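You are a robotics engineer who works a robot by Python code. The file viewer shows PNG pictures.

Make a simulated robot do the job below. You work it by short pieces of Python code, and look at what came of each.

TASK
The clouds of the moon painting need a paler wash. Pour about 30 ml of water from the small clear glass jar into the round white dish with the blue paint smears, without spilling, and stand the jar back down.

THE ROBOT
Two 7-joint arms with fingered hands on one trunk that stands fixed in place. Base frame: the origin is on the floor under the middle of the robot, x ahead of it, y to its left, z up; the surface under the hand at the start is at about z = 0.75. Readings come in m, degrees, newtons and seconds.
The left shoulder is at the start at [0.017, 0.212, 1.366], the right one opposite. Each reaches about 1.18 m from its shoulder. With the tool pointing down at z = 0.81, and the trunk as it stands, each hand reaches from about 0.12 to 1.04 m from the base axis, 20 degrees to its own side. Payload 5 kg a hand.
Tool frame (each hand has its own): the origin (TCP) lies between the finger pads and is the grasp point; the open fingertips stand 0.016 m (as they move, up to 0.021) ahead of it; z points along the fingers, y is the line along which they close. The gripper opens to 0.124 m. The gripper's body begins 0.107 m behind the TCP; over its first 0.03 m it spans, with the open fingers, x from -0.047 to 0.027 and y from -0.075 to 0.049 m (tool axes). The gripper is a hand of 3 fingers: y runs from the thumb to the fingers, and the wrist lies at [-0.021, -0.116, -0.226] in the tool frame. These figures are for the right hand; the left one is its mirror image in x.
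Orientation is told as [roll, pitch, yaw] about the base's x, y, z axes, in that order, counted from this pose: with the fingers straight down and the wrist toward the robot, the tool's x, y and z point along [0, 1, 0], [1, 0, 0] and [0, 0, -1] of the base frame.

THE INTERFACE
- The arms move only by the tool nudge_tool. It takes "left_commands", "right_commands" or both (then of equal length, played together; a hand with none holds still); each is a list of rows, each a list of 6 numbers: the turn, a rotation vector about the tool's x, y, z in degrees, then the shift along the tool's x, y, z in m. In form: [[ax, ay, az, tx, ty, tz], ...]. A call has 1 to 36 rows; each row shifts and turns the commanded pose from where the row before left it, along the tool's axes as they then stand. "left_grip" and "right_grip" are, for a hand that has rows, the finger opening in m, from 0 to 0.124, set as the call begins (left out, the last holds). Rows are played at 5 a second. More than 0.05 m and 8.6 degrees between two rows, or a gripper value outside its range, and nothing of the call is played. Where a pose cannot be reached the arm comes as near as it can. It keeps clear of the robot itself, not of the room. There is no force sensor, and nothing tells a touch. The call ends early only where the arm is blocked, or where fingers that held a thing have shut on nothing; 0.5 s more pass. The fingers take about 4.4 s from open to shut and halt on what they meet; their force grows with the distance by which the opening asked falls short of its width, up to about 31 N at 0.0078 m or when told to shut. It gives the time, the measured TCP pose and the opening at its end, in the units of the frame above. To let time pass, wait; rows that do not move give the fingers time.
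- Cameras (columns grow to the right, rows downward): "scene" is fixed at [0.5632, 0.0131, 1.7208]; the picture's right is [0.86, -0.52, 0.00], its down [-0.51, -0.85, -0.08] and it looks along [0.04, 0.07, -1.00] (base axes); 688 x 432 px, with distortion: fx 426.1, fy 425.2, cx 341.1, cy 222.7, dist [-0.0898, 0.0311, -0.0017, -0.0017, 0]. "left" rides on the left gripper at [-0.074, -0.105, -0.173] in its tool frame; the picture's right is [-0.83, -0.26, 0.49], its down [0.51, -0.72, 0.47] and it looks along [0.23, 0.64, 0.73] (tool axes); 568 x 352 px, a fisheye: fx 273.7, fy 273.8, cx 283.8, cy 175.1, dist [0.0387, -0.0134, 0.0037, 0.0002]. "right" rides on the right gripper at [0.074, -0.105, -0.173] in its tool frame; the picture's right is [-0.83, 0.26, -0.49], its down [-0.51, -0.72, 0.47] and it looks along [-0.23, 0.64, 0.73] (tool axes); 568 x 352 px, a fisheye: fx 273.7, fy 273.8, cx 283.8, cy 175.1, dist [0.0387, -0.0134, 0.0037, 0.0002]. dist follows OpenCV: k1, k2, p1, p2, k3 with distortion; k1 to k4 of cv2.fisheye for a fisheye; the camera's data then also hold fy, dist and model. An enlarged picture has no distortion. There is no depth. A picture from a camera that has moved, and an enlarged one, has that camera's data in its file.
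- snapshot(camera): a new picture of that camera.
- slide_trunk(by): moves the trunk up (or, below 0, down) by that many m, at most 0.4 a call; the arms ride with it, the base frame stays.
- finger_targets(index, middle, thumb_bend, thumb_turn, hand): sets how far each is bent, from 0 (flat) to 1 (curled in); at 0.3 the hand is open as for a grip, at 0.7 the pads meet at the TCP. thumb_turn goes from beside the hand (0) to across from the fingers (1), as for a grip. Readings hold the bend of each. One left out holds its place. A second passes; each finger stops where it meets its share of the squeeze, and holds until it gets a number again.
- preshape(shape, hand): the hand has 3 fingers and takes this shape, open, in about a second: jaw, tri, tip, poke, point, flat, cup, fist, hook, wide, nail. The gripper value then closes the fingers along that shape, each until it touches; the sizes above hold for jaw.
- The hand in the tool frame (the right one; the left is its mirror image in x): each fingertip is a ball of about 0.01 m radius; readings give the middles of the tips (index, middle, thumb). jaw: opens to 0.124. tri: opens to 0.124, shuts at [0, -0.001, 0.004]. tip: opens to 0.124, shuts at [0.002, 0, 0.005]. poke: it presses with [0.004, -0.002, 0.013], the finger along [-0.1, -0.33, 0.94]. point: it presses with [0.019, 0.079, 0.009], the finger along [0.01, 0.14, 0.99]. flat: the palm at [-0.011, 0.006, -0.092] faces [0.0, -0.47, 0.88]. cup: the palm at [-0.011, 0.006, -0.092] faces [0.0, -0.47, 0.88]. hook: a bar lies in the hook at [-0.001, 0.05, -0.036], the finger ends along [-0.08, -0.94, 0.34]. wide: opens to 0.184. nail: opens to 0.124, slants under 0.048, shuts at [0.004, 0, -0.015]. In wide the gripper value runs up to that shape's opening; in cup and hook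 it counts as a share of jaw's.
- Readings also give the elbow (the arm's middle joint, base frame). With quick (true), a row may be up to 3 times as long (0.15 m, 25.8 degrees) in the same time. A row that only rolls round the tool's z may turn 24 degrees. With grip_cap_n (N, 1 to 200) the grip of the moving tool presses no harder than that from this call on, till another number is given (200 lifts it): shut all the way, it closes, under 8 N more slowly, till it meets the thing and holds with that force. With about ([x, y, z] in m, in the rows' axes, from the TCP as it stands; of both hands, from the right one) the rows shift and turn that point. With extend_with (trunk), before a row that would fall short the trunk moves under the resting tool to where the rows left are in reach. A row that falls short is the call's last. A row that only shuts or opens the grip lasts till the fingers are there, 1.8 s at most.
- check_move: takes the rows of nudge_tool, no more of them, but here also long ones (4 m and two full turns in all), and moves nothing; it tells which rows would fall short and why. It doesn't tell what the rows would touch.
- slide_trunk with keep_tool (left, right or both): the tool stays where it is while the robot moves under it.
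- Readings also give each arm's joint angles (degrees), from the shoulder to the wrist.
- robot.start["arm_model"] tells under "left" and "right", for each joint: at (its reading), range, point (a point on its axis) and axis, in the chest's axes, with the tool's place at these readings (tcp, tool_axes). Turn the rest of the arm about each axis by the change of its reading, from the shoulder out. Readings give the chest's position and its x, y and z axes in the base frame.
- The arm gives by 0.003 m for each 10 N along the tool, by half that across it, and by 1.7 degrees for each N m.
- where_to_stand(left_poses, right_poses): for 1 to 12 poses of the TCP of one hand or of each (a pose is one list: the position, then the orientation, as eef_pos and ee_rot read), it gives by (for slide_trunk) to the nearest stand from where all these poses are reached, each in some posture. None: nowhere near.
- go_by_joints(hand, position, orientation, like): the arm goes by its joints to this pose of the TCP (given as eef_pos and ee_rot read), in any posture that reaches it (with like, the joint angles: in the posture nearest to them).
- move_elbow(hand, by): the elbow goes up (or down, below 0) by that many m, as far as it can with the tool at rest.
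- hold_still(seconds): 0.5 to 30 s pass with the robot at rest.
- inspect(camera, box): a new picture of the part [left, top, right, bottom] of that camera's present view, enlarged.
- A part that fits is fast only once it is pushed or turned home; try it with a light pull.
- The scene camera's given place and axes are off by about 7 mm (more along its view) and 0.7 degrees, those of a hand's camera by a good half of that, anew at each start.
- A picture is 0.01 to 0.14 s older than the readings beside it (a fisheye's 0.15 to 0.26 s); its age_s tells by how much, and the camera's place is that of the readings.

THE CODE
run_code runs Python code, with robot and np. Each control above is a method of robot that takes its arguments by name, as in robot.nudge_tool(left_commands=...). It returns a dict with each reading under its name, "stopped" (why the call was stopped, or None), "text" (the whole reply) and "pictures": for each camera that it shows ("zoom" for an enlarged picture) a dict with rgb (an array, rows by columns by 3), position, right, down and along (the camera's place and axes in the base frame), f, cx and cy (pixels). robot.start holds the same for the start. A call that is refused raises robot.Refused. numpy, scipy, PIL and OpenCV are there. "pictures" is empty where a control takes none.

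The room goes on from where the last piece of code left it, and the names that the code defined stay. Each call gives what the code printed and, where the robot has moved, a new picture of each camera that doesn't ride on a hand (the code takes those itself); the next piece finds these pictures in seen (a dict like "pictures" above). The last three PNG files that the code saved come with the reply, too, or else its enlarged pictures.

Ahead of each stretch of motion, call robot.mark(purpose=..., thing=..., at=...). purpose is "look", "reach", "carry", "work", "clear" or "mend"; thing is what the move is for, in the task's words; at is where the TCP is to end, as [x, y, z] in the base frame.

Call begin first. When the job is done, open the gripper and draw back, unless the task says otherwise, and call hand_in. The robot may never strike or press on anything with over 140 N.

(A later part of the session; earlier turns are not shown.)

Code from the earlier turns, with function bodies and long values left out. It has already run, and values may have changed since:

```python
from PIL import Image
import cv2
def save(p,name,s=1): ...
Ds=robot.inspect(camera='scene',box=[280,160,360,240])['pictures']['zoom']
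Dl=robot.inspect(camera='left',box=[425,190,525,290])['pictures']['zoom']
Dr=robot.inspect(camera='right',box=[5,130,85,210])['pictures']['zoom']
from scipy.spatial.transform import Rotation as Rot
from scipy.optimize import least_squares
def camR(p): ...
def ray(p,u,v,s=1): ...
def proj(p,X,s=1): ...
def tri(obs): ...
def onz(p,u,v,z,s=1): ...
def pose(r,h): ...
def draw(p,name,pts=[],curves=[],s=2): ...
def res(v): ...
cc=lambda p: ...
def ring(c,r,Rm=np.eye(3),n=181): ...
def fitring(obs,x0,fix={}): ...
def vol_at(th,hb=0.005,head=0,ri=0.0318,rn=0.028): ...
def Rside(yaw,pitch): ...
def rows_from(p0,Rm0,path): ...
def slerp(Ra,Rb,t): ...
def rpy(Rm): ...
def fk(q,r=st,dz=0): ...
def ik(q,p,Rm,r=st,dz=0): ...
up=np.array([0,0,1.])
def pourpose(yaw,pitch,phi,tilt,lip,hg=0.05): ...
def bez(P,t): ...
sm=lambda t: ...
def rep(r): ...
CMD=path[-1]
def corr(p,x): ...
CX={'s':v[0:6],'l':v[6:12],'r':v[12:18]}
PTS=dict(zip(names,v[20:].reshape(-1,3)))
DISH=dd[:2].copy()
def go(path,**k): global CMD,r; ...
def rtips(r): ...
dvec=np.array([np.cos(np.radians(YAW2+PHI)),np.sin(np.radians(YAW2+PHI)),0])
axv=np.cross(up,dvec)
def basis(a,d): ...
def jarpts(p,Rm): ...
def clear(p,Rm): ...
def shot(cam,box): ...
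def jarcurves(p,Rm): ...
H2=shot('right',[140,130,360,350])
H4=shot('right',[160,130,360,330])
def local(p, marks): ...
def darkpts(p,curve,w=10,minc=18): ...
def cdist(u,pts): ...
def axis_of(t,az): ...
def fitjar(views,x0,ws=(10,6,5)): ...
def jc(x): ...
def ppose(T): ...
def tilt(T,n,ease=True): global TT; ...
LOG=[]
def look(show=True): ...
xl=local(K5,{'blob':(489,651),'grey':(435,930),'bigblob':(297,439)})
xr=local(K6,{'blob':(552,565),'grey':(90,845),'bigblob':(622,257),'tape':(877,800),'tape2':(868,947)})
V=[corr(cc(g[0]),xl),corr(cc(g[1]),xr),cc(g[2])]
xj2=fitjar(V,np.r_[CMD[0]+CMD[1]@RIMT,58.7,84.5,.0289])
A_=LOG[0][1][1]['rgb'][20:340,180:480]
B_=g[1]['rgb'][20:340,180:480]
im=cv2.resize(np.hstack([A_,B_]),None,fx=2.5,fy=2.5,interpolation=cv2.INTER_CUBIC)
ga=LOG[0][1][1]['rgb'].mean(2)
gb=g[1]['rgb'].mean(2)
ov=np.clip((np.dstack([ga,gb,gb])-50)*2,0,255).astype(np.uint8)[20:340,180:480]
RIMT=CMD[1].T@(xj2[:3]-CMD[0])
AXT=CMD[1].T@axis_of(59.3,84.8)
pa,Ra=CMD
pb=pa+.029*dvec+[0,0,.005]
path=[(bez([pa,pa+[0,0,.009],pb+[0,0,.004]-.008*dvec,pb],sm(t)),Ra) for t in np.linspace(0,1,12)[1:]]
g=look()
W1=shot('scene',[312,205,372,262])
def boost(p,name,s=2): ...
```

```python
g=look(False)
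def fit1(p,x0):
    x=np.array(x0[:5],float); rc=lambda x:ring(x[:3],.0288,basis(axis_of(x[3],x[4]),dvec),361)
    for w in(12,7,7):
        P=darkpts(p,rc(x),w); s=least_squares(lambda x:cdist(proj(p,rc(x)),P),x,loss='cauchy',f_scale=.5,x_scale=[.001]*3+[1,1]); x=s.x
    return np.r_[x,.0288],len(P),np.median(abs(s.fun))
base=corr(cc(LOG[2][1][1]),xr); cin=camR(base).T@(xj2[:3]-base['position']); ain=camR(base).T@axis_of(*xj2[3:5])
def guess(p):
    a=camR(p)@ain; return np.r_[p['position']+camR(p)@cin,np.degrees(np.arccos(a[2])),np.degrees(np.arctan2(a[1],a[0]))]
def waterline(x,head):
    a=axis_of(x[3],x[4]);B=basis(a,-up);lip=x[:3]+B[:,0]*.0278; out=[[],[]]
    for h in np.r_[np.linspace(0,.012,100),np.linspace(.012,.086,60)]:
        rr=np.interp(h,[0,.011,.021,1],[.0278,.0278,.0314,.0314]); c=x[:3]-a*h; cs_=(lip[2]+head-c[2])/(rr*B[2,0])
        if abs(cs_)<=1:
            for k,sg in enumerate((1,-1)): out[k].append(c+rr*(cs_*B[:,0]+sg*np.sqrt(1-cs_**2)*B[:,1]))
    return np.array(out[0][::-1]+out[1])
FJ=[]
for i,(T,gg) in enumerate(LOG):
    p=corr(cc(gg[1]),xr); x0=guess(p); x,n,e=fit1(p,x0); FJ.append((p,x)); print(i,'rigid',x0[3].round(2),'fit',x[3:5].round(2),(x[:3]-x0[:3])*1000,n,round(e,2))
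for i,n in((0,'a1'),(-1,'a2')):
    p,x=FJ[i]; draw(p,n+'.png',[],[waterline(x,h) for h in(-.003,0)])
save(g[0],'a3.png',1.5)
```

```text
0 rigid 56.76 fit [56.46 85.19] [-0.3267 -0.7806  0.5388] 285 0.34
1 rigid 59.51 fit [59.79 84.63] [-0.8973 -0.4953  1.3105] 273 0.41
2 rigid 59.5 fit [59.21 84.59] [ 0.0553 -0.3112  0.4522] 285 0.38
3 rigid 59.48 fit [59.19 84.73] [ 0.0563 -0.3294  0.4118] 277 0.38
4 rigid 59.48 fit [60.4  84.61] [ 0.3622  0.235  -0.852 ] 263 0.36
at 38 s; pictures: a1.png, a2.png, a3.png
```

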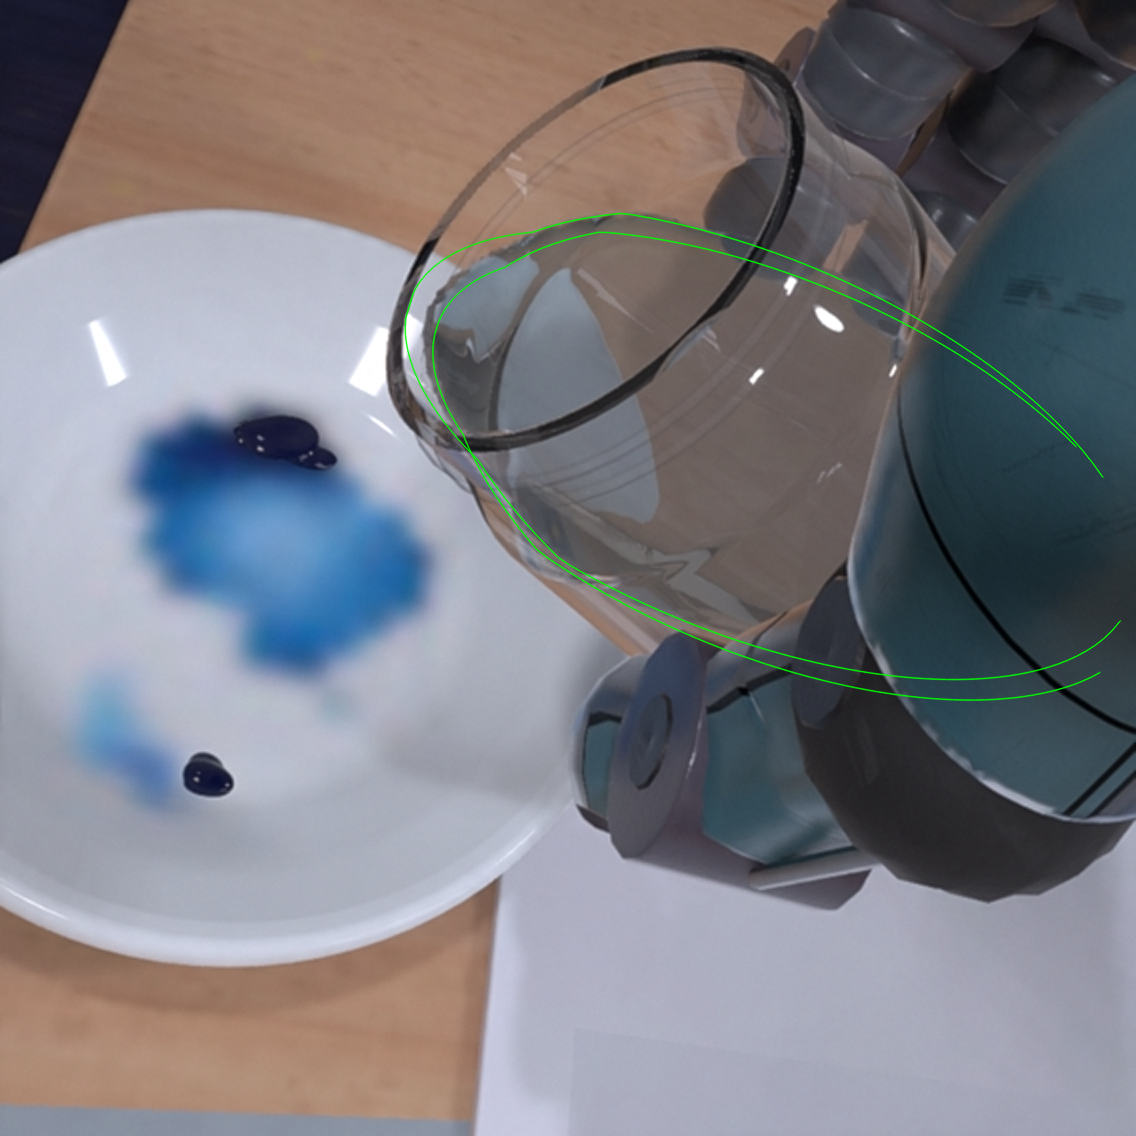

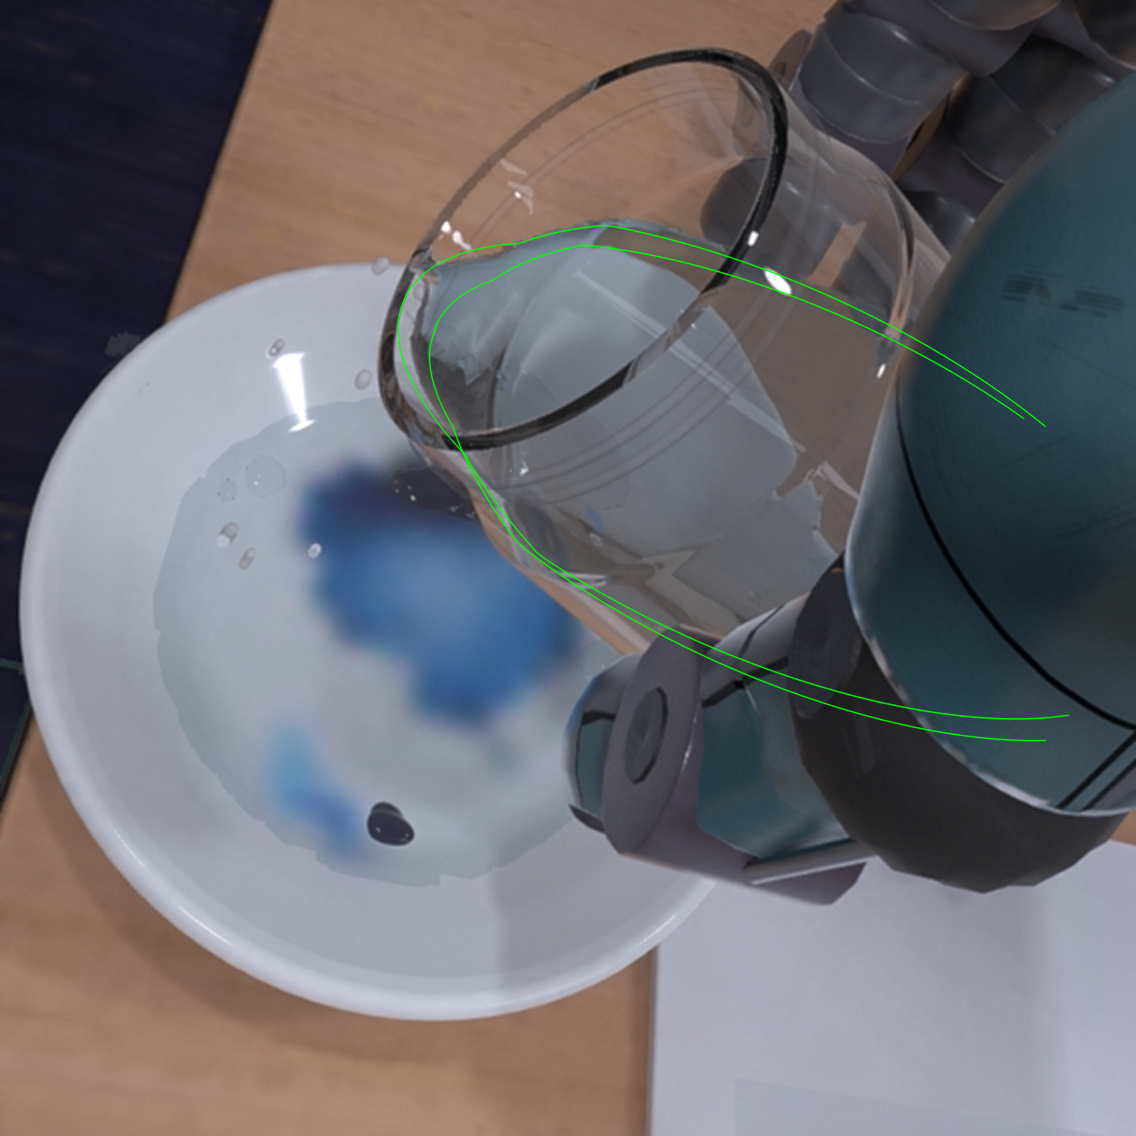

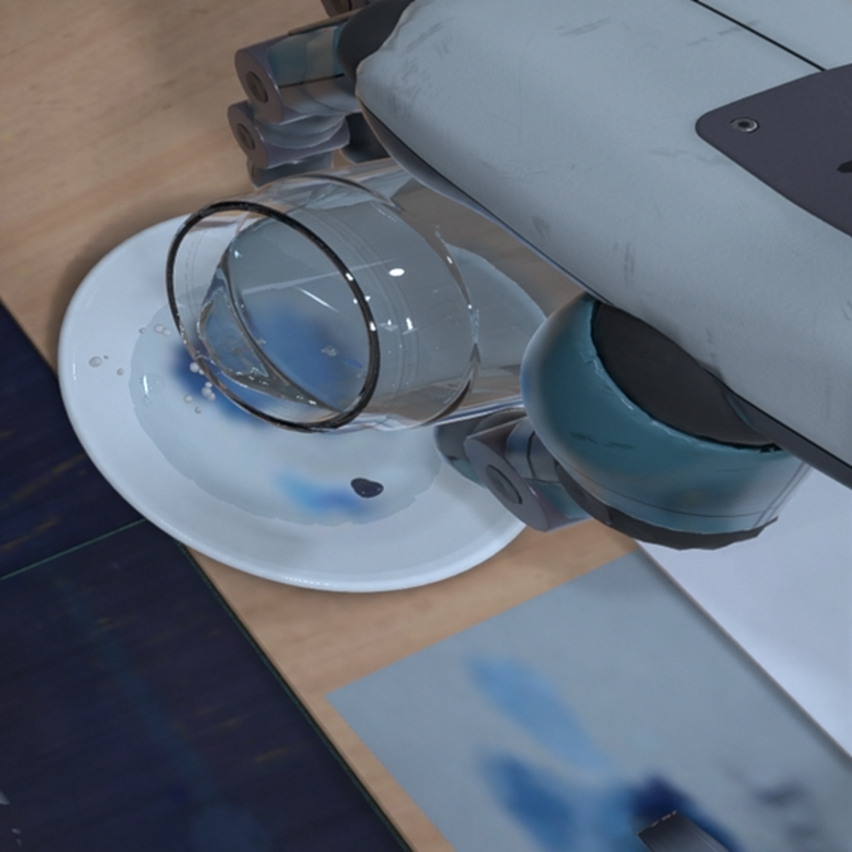

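```python
pa,Ra=CMD; a=Ra@AXT; FOOT=pa+Ra@RIMT-a*.089+basis(a,dvec)[:,0]*.0335; POUR=(pa.copy(),Ra.copy())
def about(dt,dz=0,df=0):
    Q=Rot.from_rotvec(axv*np.radians(dt)).as_matrix(); return FOOT+Q@(POUR[0]-FOOT)+up*dz+dvec*df,Q@POUR[1]
go([about(-14.3*sm(t),.003*sm(t)) for t in np.linspace(0,1,8)[1:]]); TT=44.4
g=look()
```

```text
{'stopped': None, 'time': 40.9, 'left_eef_pos': [0.6173, 0.34, 1.046], 'left_ee_rot': [-0.1, 0.0, 0.1], 'right_eef_pos': [0.5927, 0.1056, 0.8273], 'right_ee_rot': [19.6, -9.2, -14.1], 'right_finger_gap': 0.0548, 'right_shape': 'jaw', 'right_bend': [0.55, 0.54, 0.5, 1.0], 'right_fingertips': [[0.0078, 0.0328, 0.0056], [-0.0159, 0.0348, 0.0036], [0.0003, -0.0448, 0.004]], 'right_joint angles': [39.4, 21.5, -66.5, 107.8, -9.0, -75.8, 90.8], 'right_elbow': [0.2479, -0.3582, 0.9717], "right joints allow a turn about the tool's z of": [90.0, -360.0], 'chest position': [-0.0029, -0.0003, 1.3696]}
cmd [0.5928 0.1055 0.8279] [ 19.7436  -9.3123 -14.1112]
at 41 s; pictures: scene, a1.png, a2.png, a3.png
```

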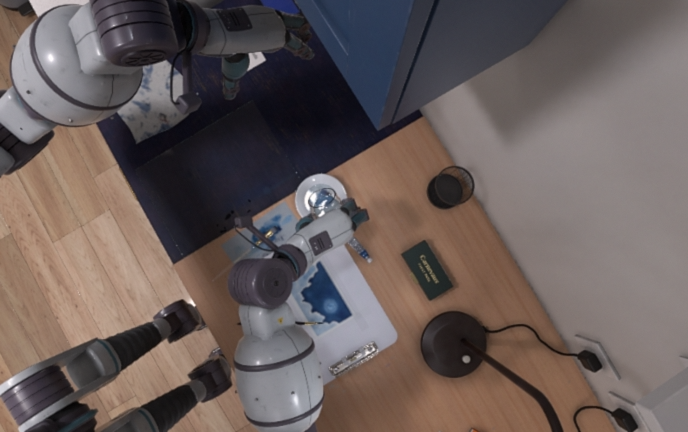

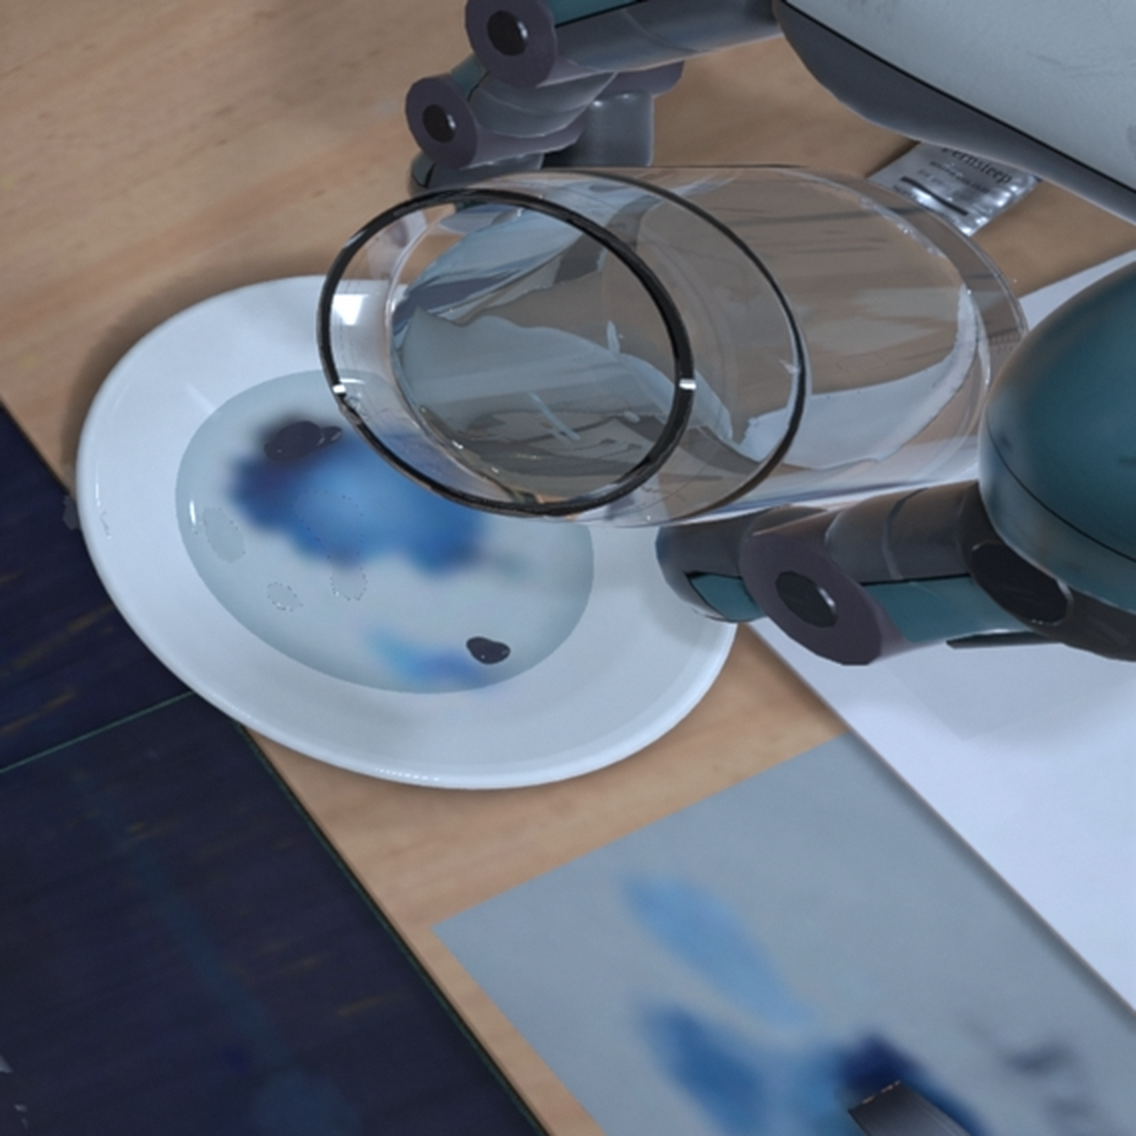

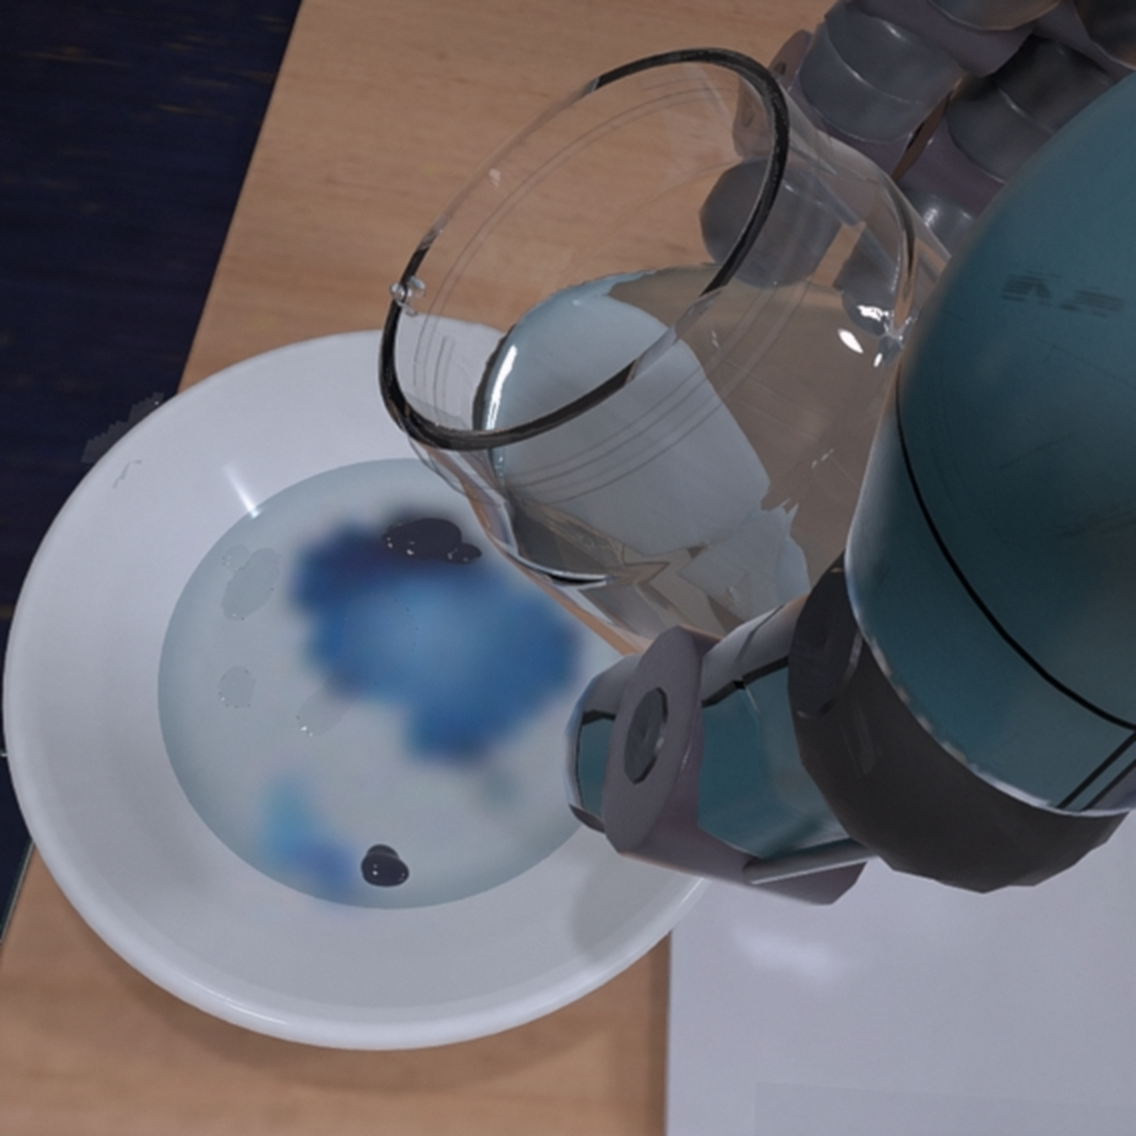

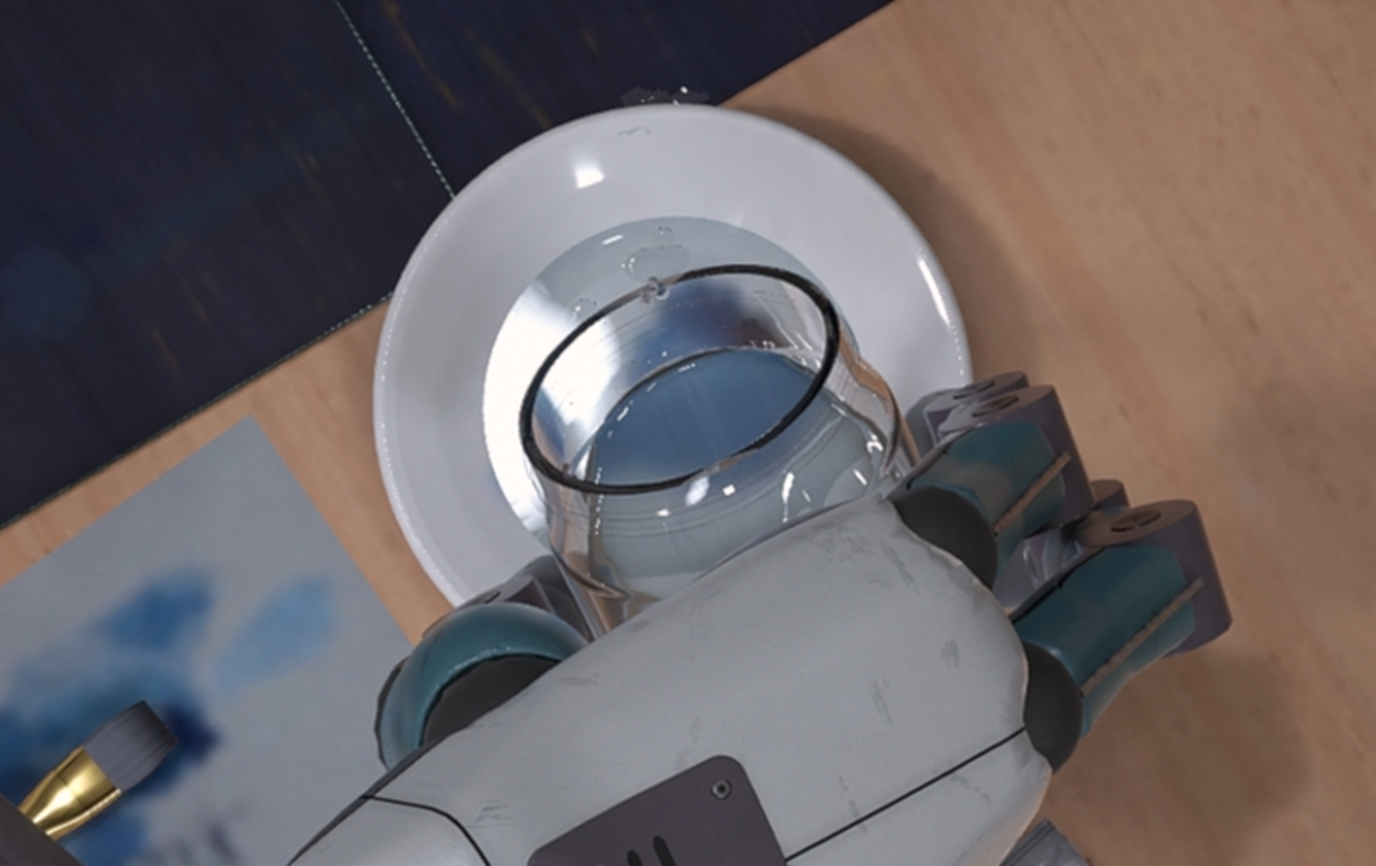

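```python
g=look(False); H5=shot('right',[160,130,360,330])
xl=local(g[0],{'grey':(433,928),'blob':(487,650),'bigblob':(296,438)})
for p_,n in((H4,'a1'),(H5,'a2')):
    p=corr(cc(p_),xr); x0=guess(p); x,n_,e=fit1(p,x0); FJ.append((p,x)); print('rigid',x0[3].round(2),'fit',x[3:5].round(2),(x[:3]-x0[:3])*1000,n_,round(e,2))
    q=dict(p);q['rgb']=np.clip((p['rgb'][80:380,190:490].astype(float)-40)*1.7,0,255).astype(np.uint8);q['cx']-=190;q['cy']-=80
    draw(q,n+'.png',[],[waterline(x,h) for h in(-.010,-.015)],s=4)
save(g[2],'a3.png',2)
```

```text
[0.001  0.0006 0.0008] [0.0217 0.04   0.0511] 0.7072976852327155
rigid 45.18 fit [44.51 84.42] [ 0.7643 -0.6919  0.2566] 287 0.25
rigid 45.13 fit [45.92 84.29] [ 0.3888  0.3577 -0.686 ] 280 0.25
at 42 s; pictures: a1.png, a2.png, a3.png
```

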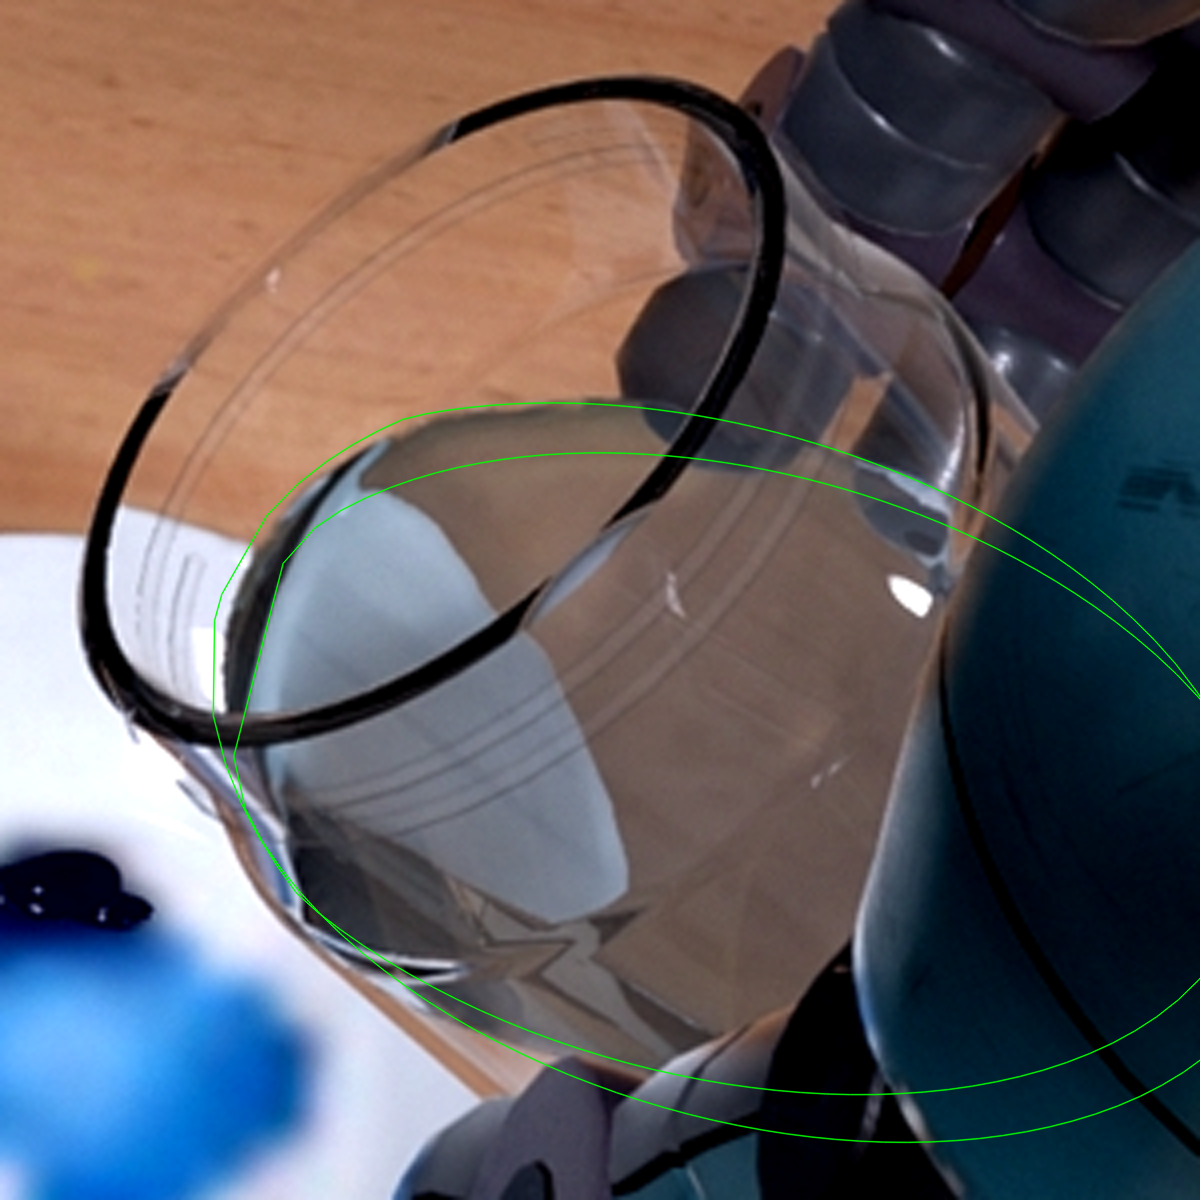

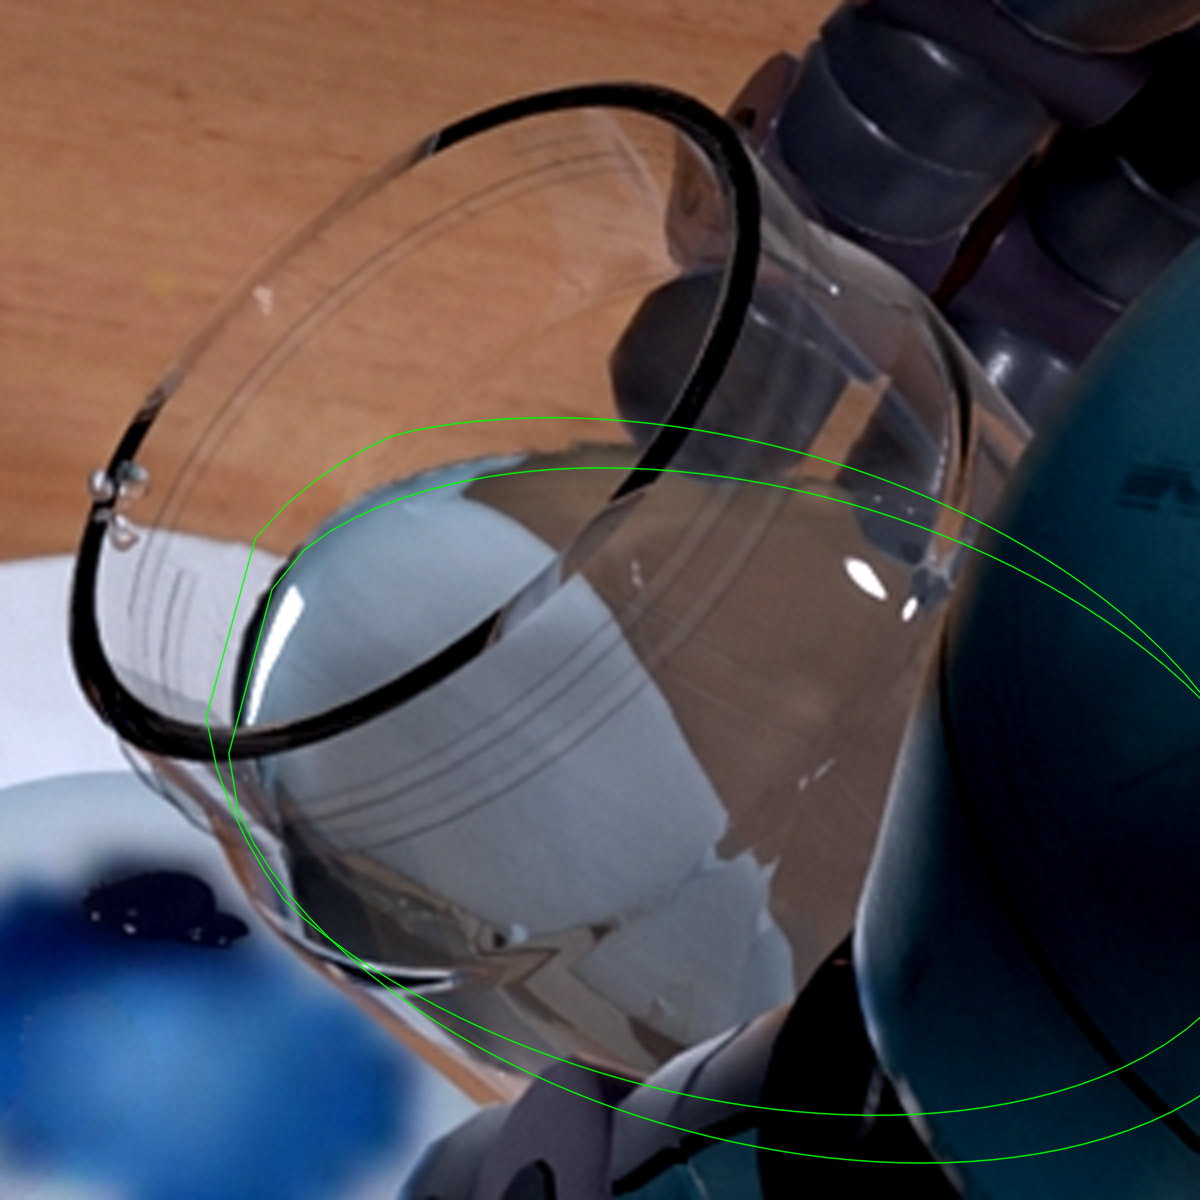

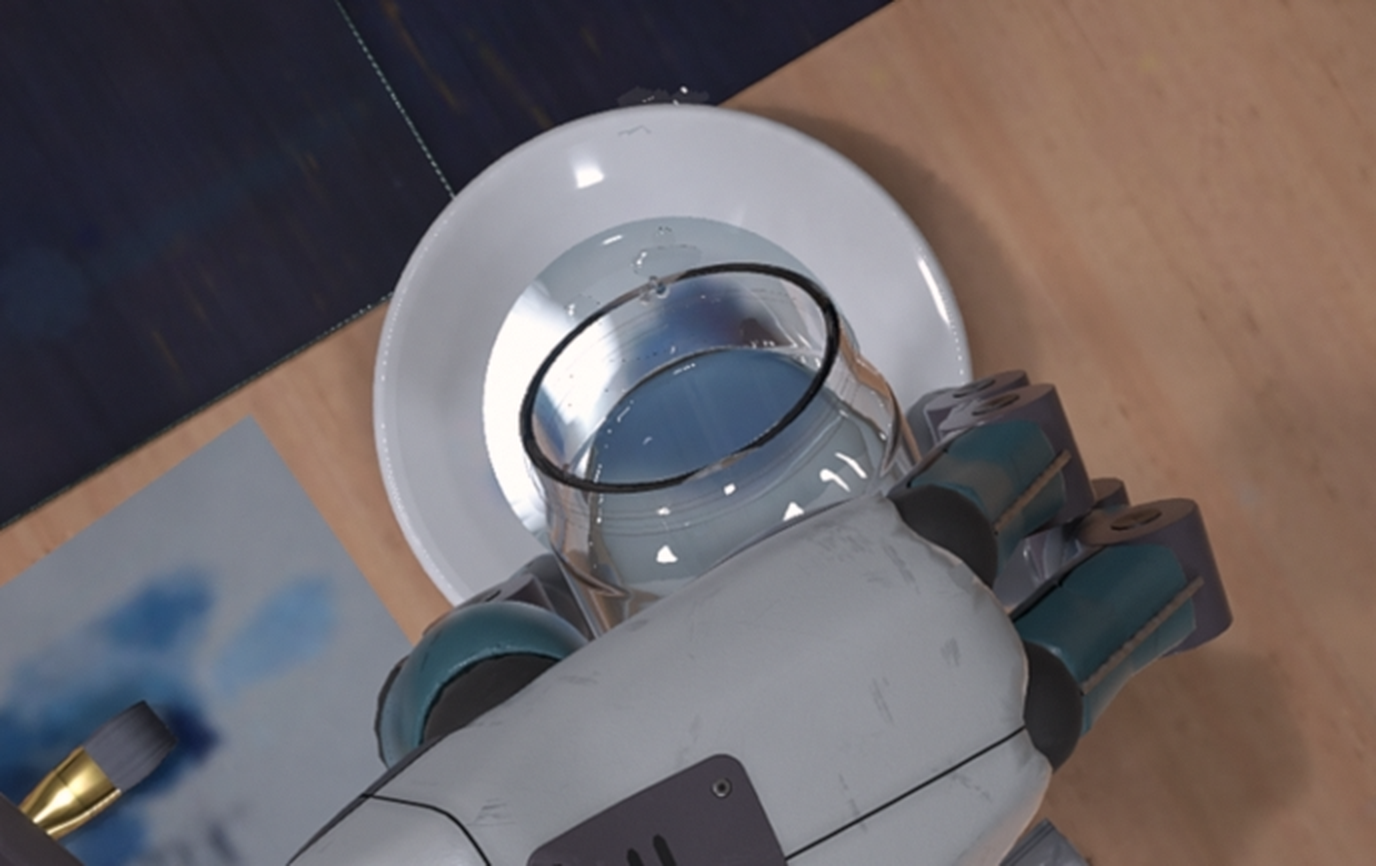

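```python
X=onz(cc(g[2]),668,97,.744,2);print(X[:2]-DISH)
Pl2=robot.snapshot(camera='left')['pictures']['left'];Pr2=robot.snapshot(camera='right')['pictures']['right']
u=proj(Pl2,X)[0];E1=shot('left',[int(u[0]-16),int(u[1]-16),int(u[0]+16),int(u[1]+16)])
u=proj(Pr2,X)[0];E2=shot('right',[int(u[0]-30),int(u[1]-30),int(u[0]+30),int(u[1]+30)])
E3=shot('left',[490,175,550,235])
save(E1,'a1.png',1.5);save(E2,'a2.png',1.5);save(E3,'a3.png',2)
```

```text
[0.031  0.0554]
at 42 s; pictures: a1.png, a2.png, a3.png
```

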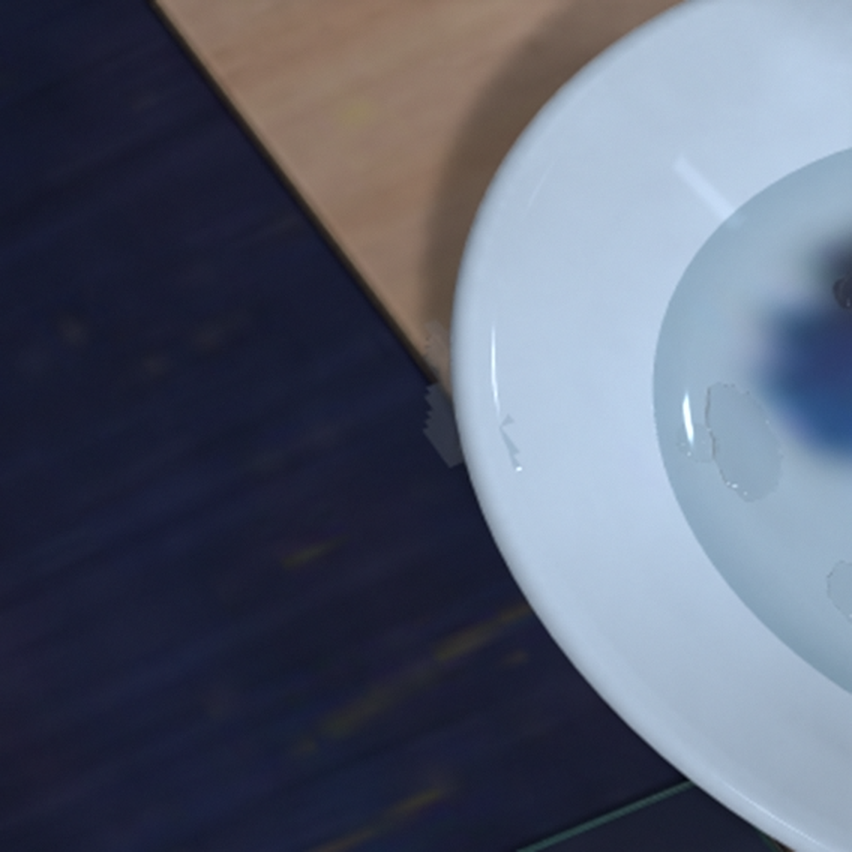

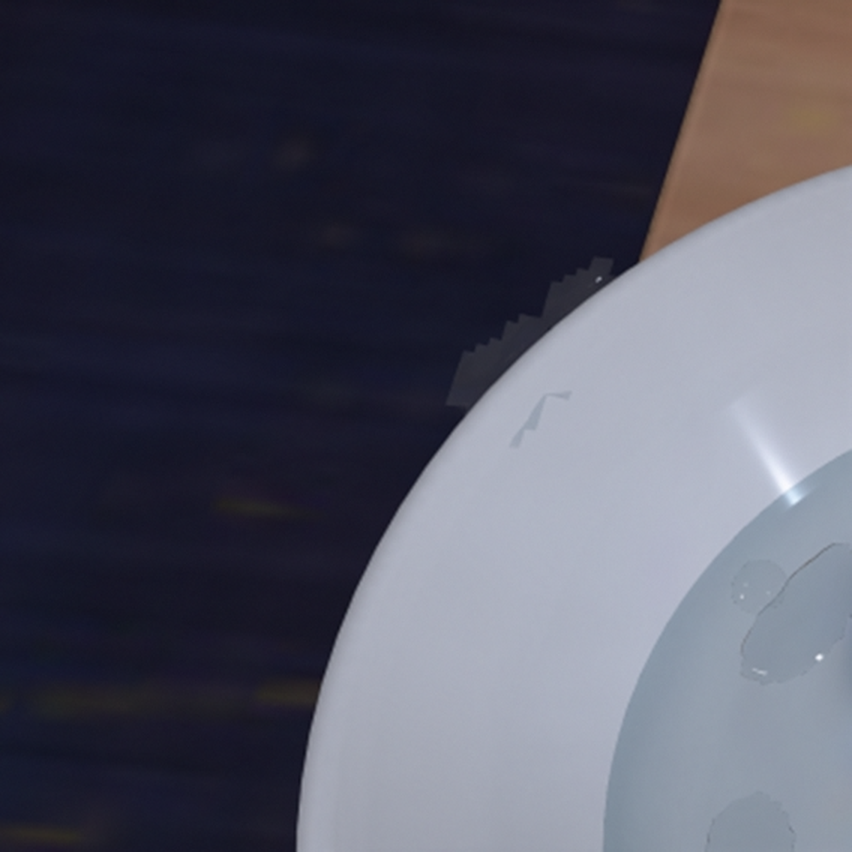

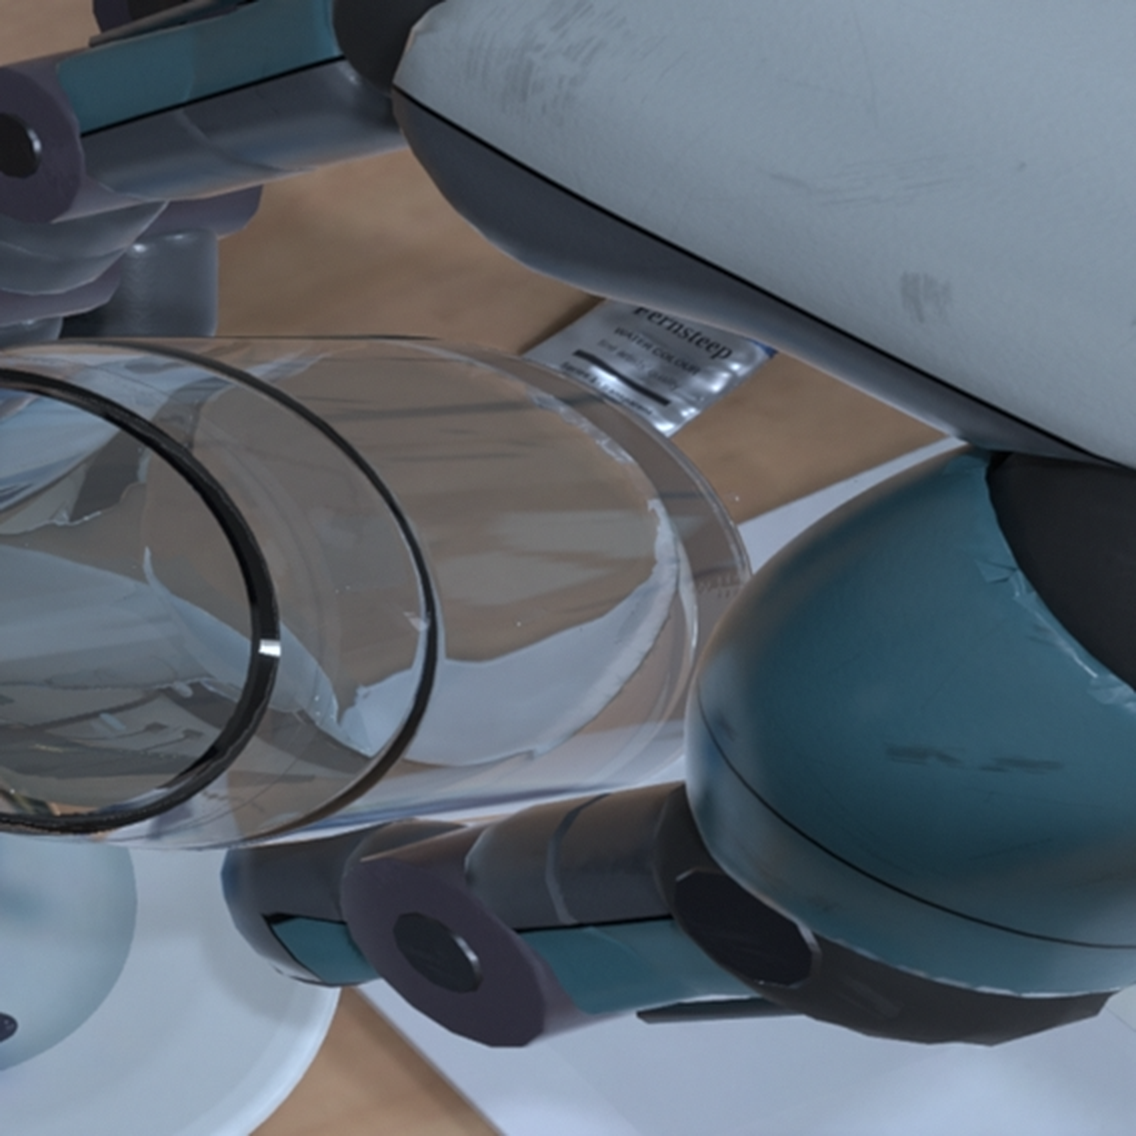

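```python
xr2=local(g[1],{'blob':(385,866),'bigblob':(424,537),'tape':(757,1082)})
e1,e2=corr(cc(E1),xl),corr(cc(E2),xr2)
for a_,b_,c_ in(((430,325),(612,259),(711,96)),((450,467),(446,404),(619,100)),((503,425),(548,395),(645,127))):
    X,e=tri([(e1,*a_,1.5),(e2,*b_,1.5),(cc(g[2]),*c_,2)]);print(X-np.r_[DISH,0],np.hypot(*(X[:2]-DISH)),e)
CX['l2']=np.zeros(6);CX['n']=np.zeros(6)
def fin(p,x):
    q=corr(cc(p),x);q['cam']='n';return q
gl,gr=fin(g[0],xl),fin(g[1],xr2)
print('pool',fitring([(gl,[(176,495),(593,565),(432,693),(310,370)]),(gr,[(158,690),(405,909),(395,458)]),(g[2],[(483,410),(672,217)])],[.59,.15,.75,.038]))
print('rim',fitring([(gl,[(77,475),(480,788),(300,276)]),(gr,[(4,720),(385,1051),(350,332)]),(g[2],[(373,402),(672,103),(971,370)])],[.59,.15,.76,.058]))
d1,d2=fin(Dl,np.zeros(6)),fin(Dr,np.zeros(6))
xr0=local(H2,{'blob':(464,755),'grey':(158,991),'bigblob':(499,522),'tape':(730,907),'tape2':(728,1025)})
print('floor speck',tri([(cc(Ds),672,552,2),(d1,580,535,2),(d2,656,685,2),(fin(H2,xr0),549,698,2)]),PTS['blob'],PTS['bigblob'])
```

```text
[-0.0023 -0.0002  0.0025] [0.0226 0.0535 0.0891] 7.514215112431103
[0.037  0.0477 0.7613] 0.06033272387948108 [0.001, 0.0009, 0.0003]
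[0.0211 0.0563 0.7618] 0.060086118205608725 [0.0005, 0.0004, 0.0003]
[0.0226 0.0487 0.7626] 0.05368620222276569 [0.0004, 0.0004, 0.0004]
pool (array([0.5936, 0.1496, 0.7512, 0.0378]), np.float64(0.12828986437274387))
rim (array([0.5934, 0.1493, 0.7616, 0.0587]), np.float64(0.22015995431559074))
[-0.0018  0.0005  0.0007] [0.0086 0.0217 0.0855] 2.7309655184612085
floor speck (array([0.5757, 0.1324, 0.7483]), [0.0005, 0.0004, 0.0003, 0.0002]) [0.5623 0.1485 0.7485] [0.6167 0.1494 0.7497]
at 42 s; pictures: none, as the robot has not moved
```

```python
def pp(dt): return about(dt,np.interp(dt,[-14.3,0],[.003,0]),np.interp(dt,[-14.3,0,4],[0,-.0015,-.0035]))
robot.mark(purpose='work',thing='pour water from the jar into the round white dish',at=list(map(float,pp(2.5)[0])))
angs=[-14.3+13.9*sm(t) for t in np.linspace(0,1,15)[1:]]+list(np.linspace(-.4,.8,23)[1:])
go([pp(a_) for a_ in angs]); DT=.8; TT=60.4+DT
g=look(); W2=shot('scene',[290,165,370,260]); save(W2,'a3.png',2)
```

```text
{'stopped': None, 'time': 49.3, 'left_eef_pos': [0.6174, 0.3402, 1.0455], 'left_ee_rot': [-0.1, 0.0, 0.1], 'right_eef_pos': [0.5931, 0.1173, 0.8211], 'right_ee_rot': [4.5, -11.1, -11.3], 'right_finger_gap': 0.0548, 'right_shape': 'jaw', 'right_bend': [0.55, 0.54, 0.5, 1.0], 'right_fingertips': [[0.0078, 0.0328, 0.0056], [-0.0159, 0.0348, 0.0036], [0.0003, -0.0448, 0.004]], 'right_joint angles': [43.6, 15.3, -70.7, 102.9, -10.7, -88.3, 82.7], 'right_elbow': [0.2855, -0.3042, 0.9818], "right joints allow a turn about the tool's z of": [80.0, -100.0], 'chest position': [-0.0029, -0.0002, 1.3697]}
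cmd [0.594  0.1186 0.822 ] [  4.5337 -11.3579 -11.3664]
at 50 s; pictures: scene, a1.png, a2.png, a3.png
```

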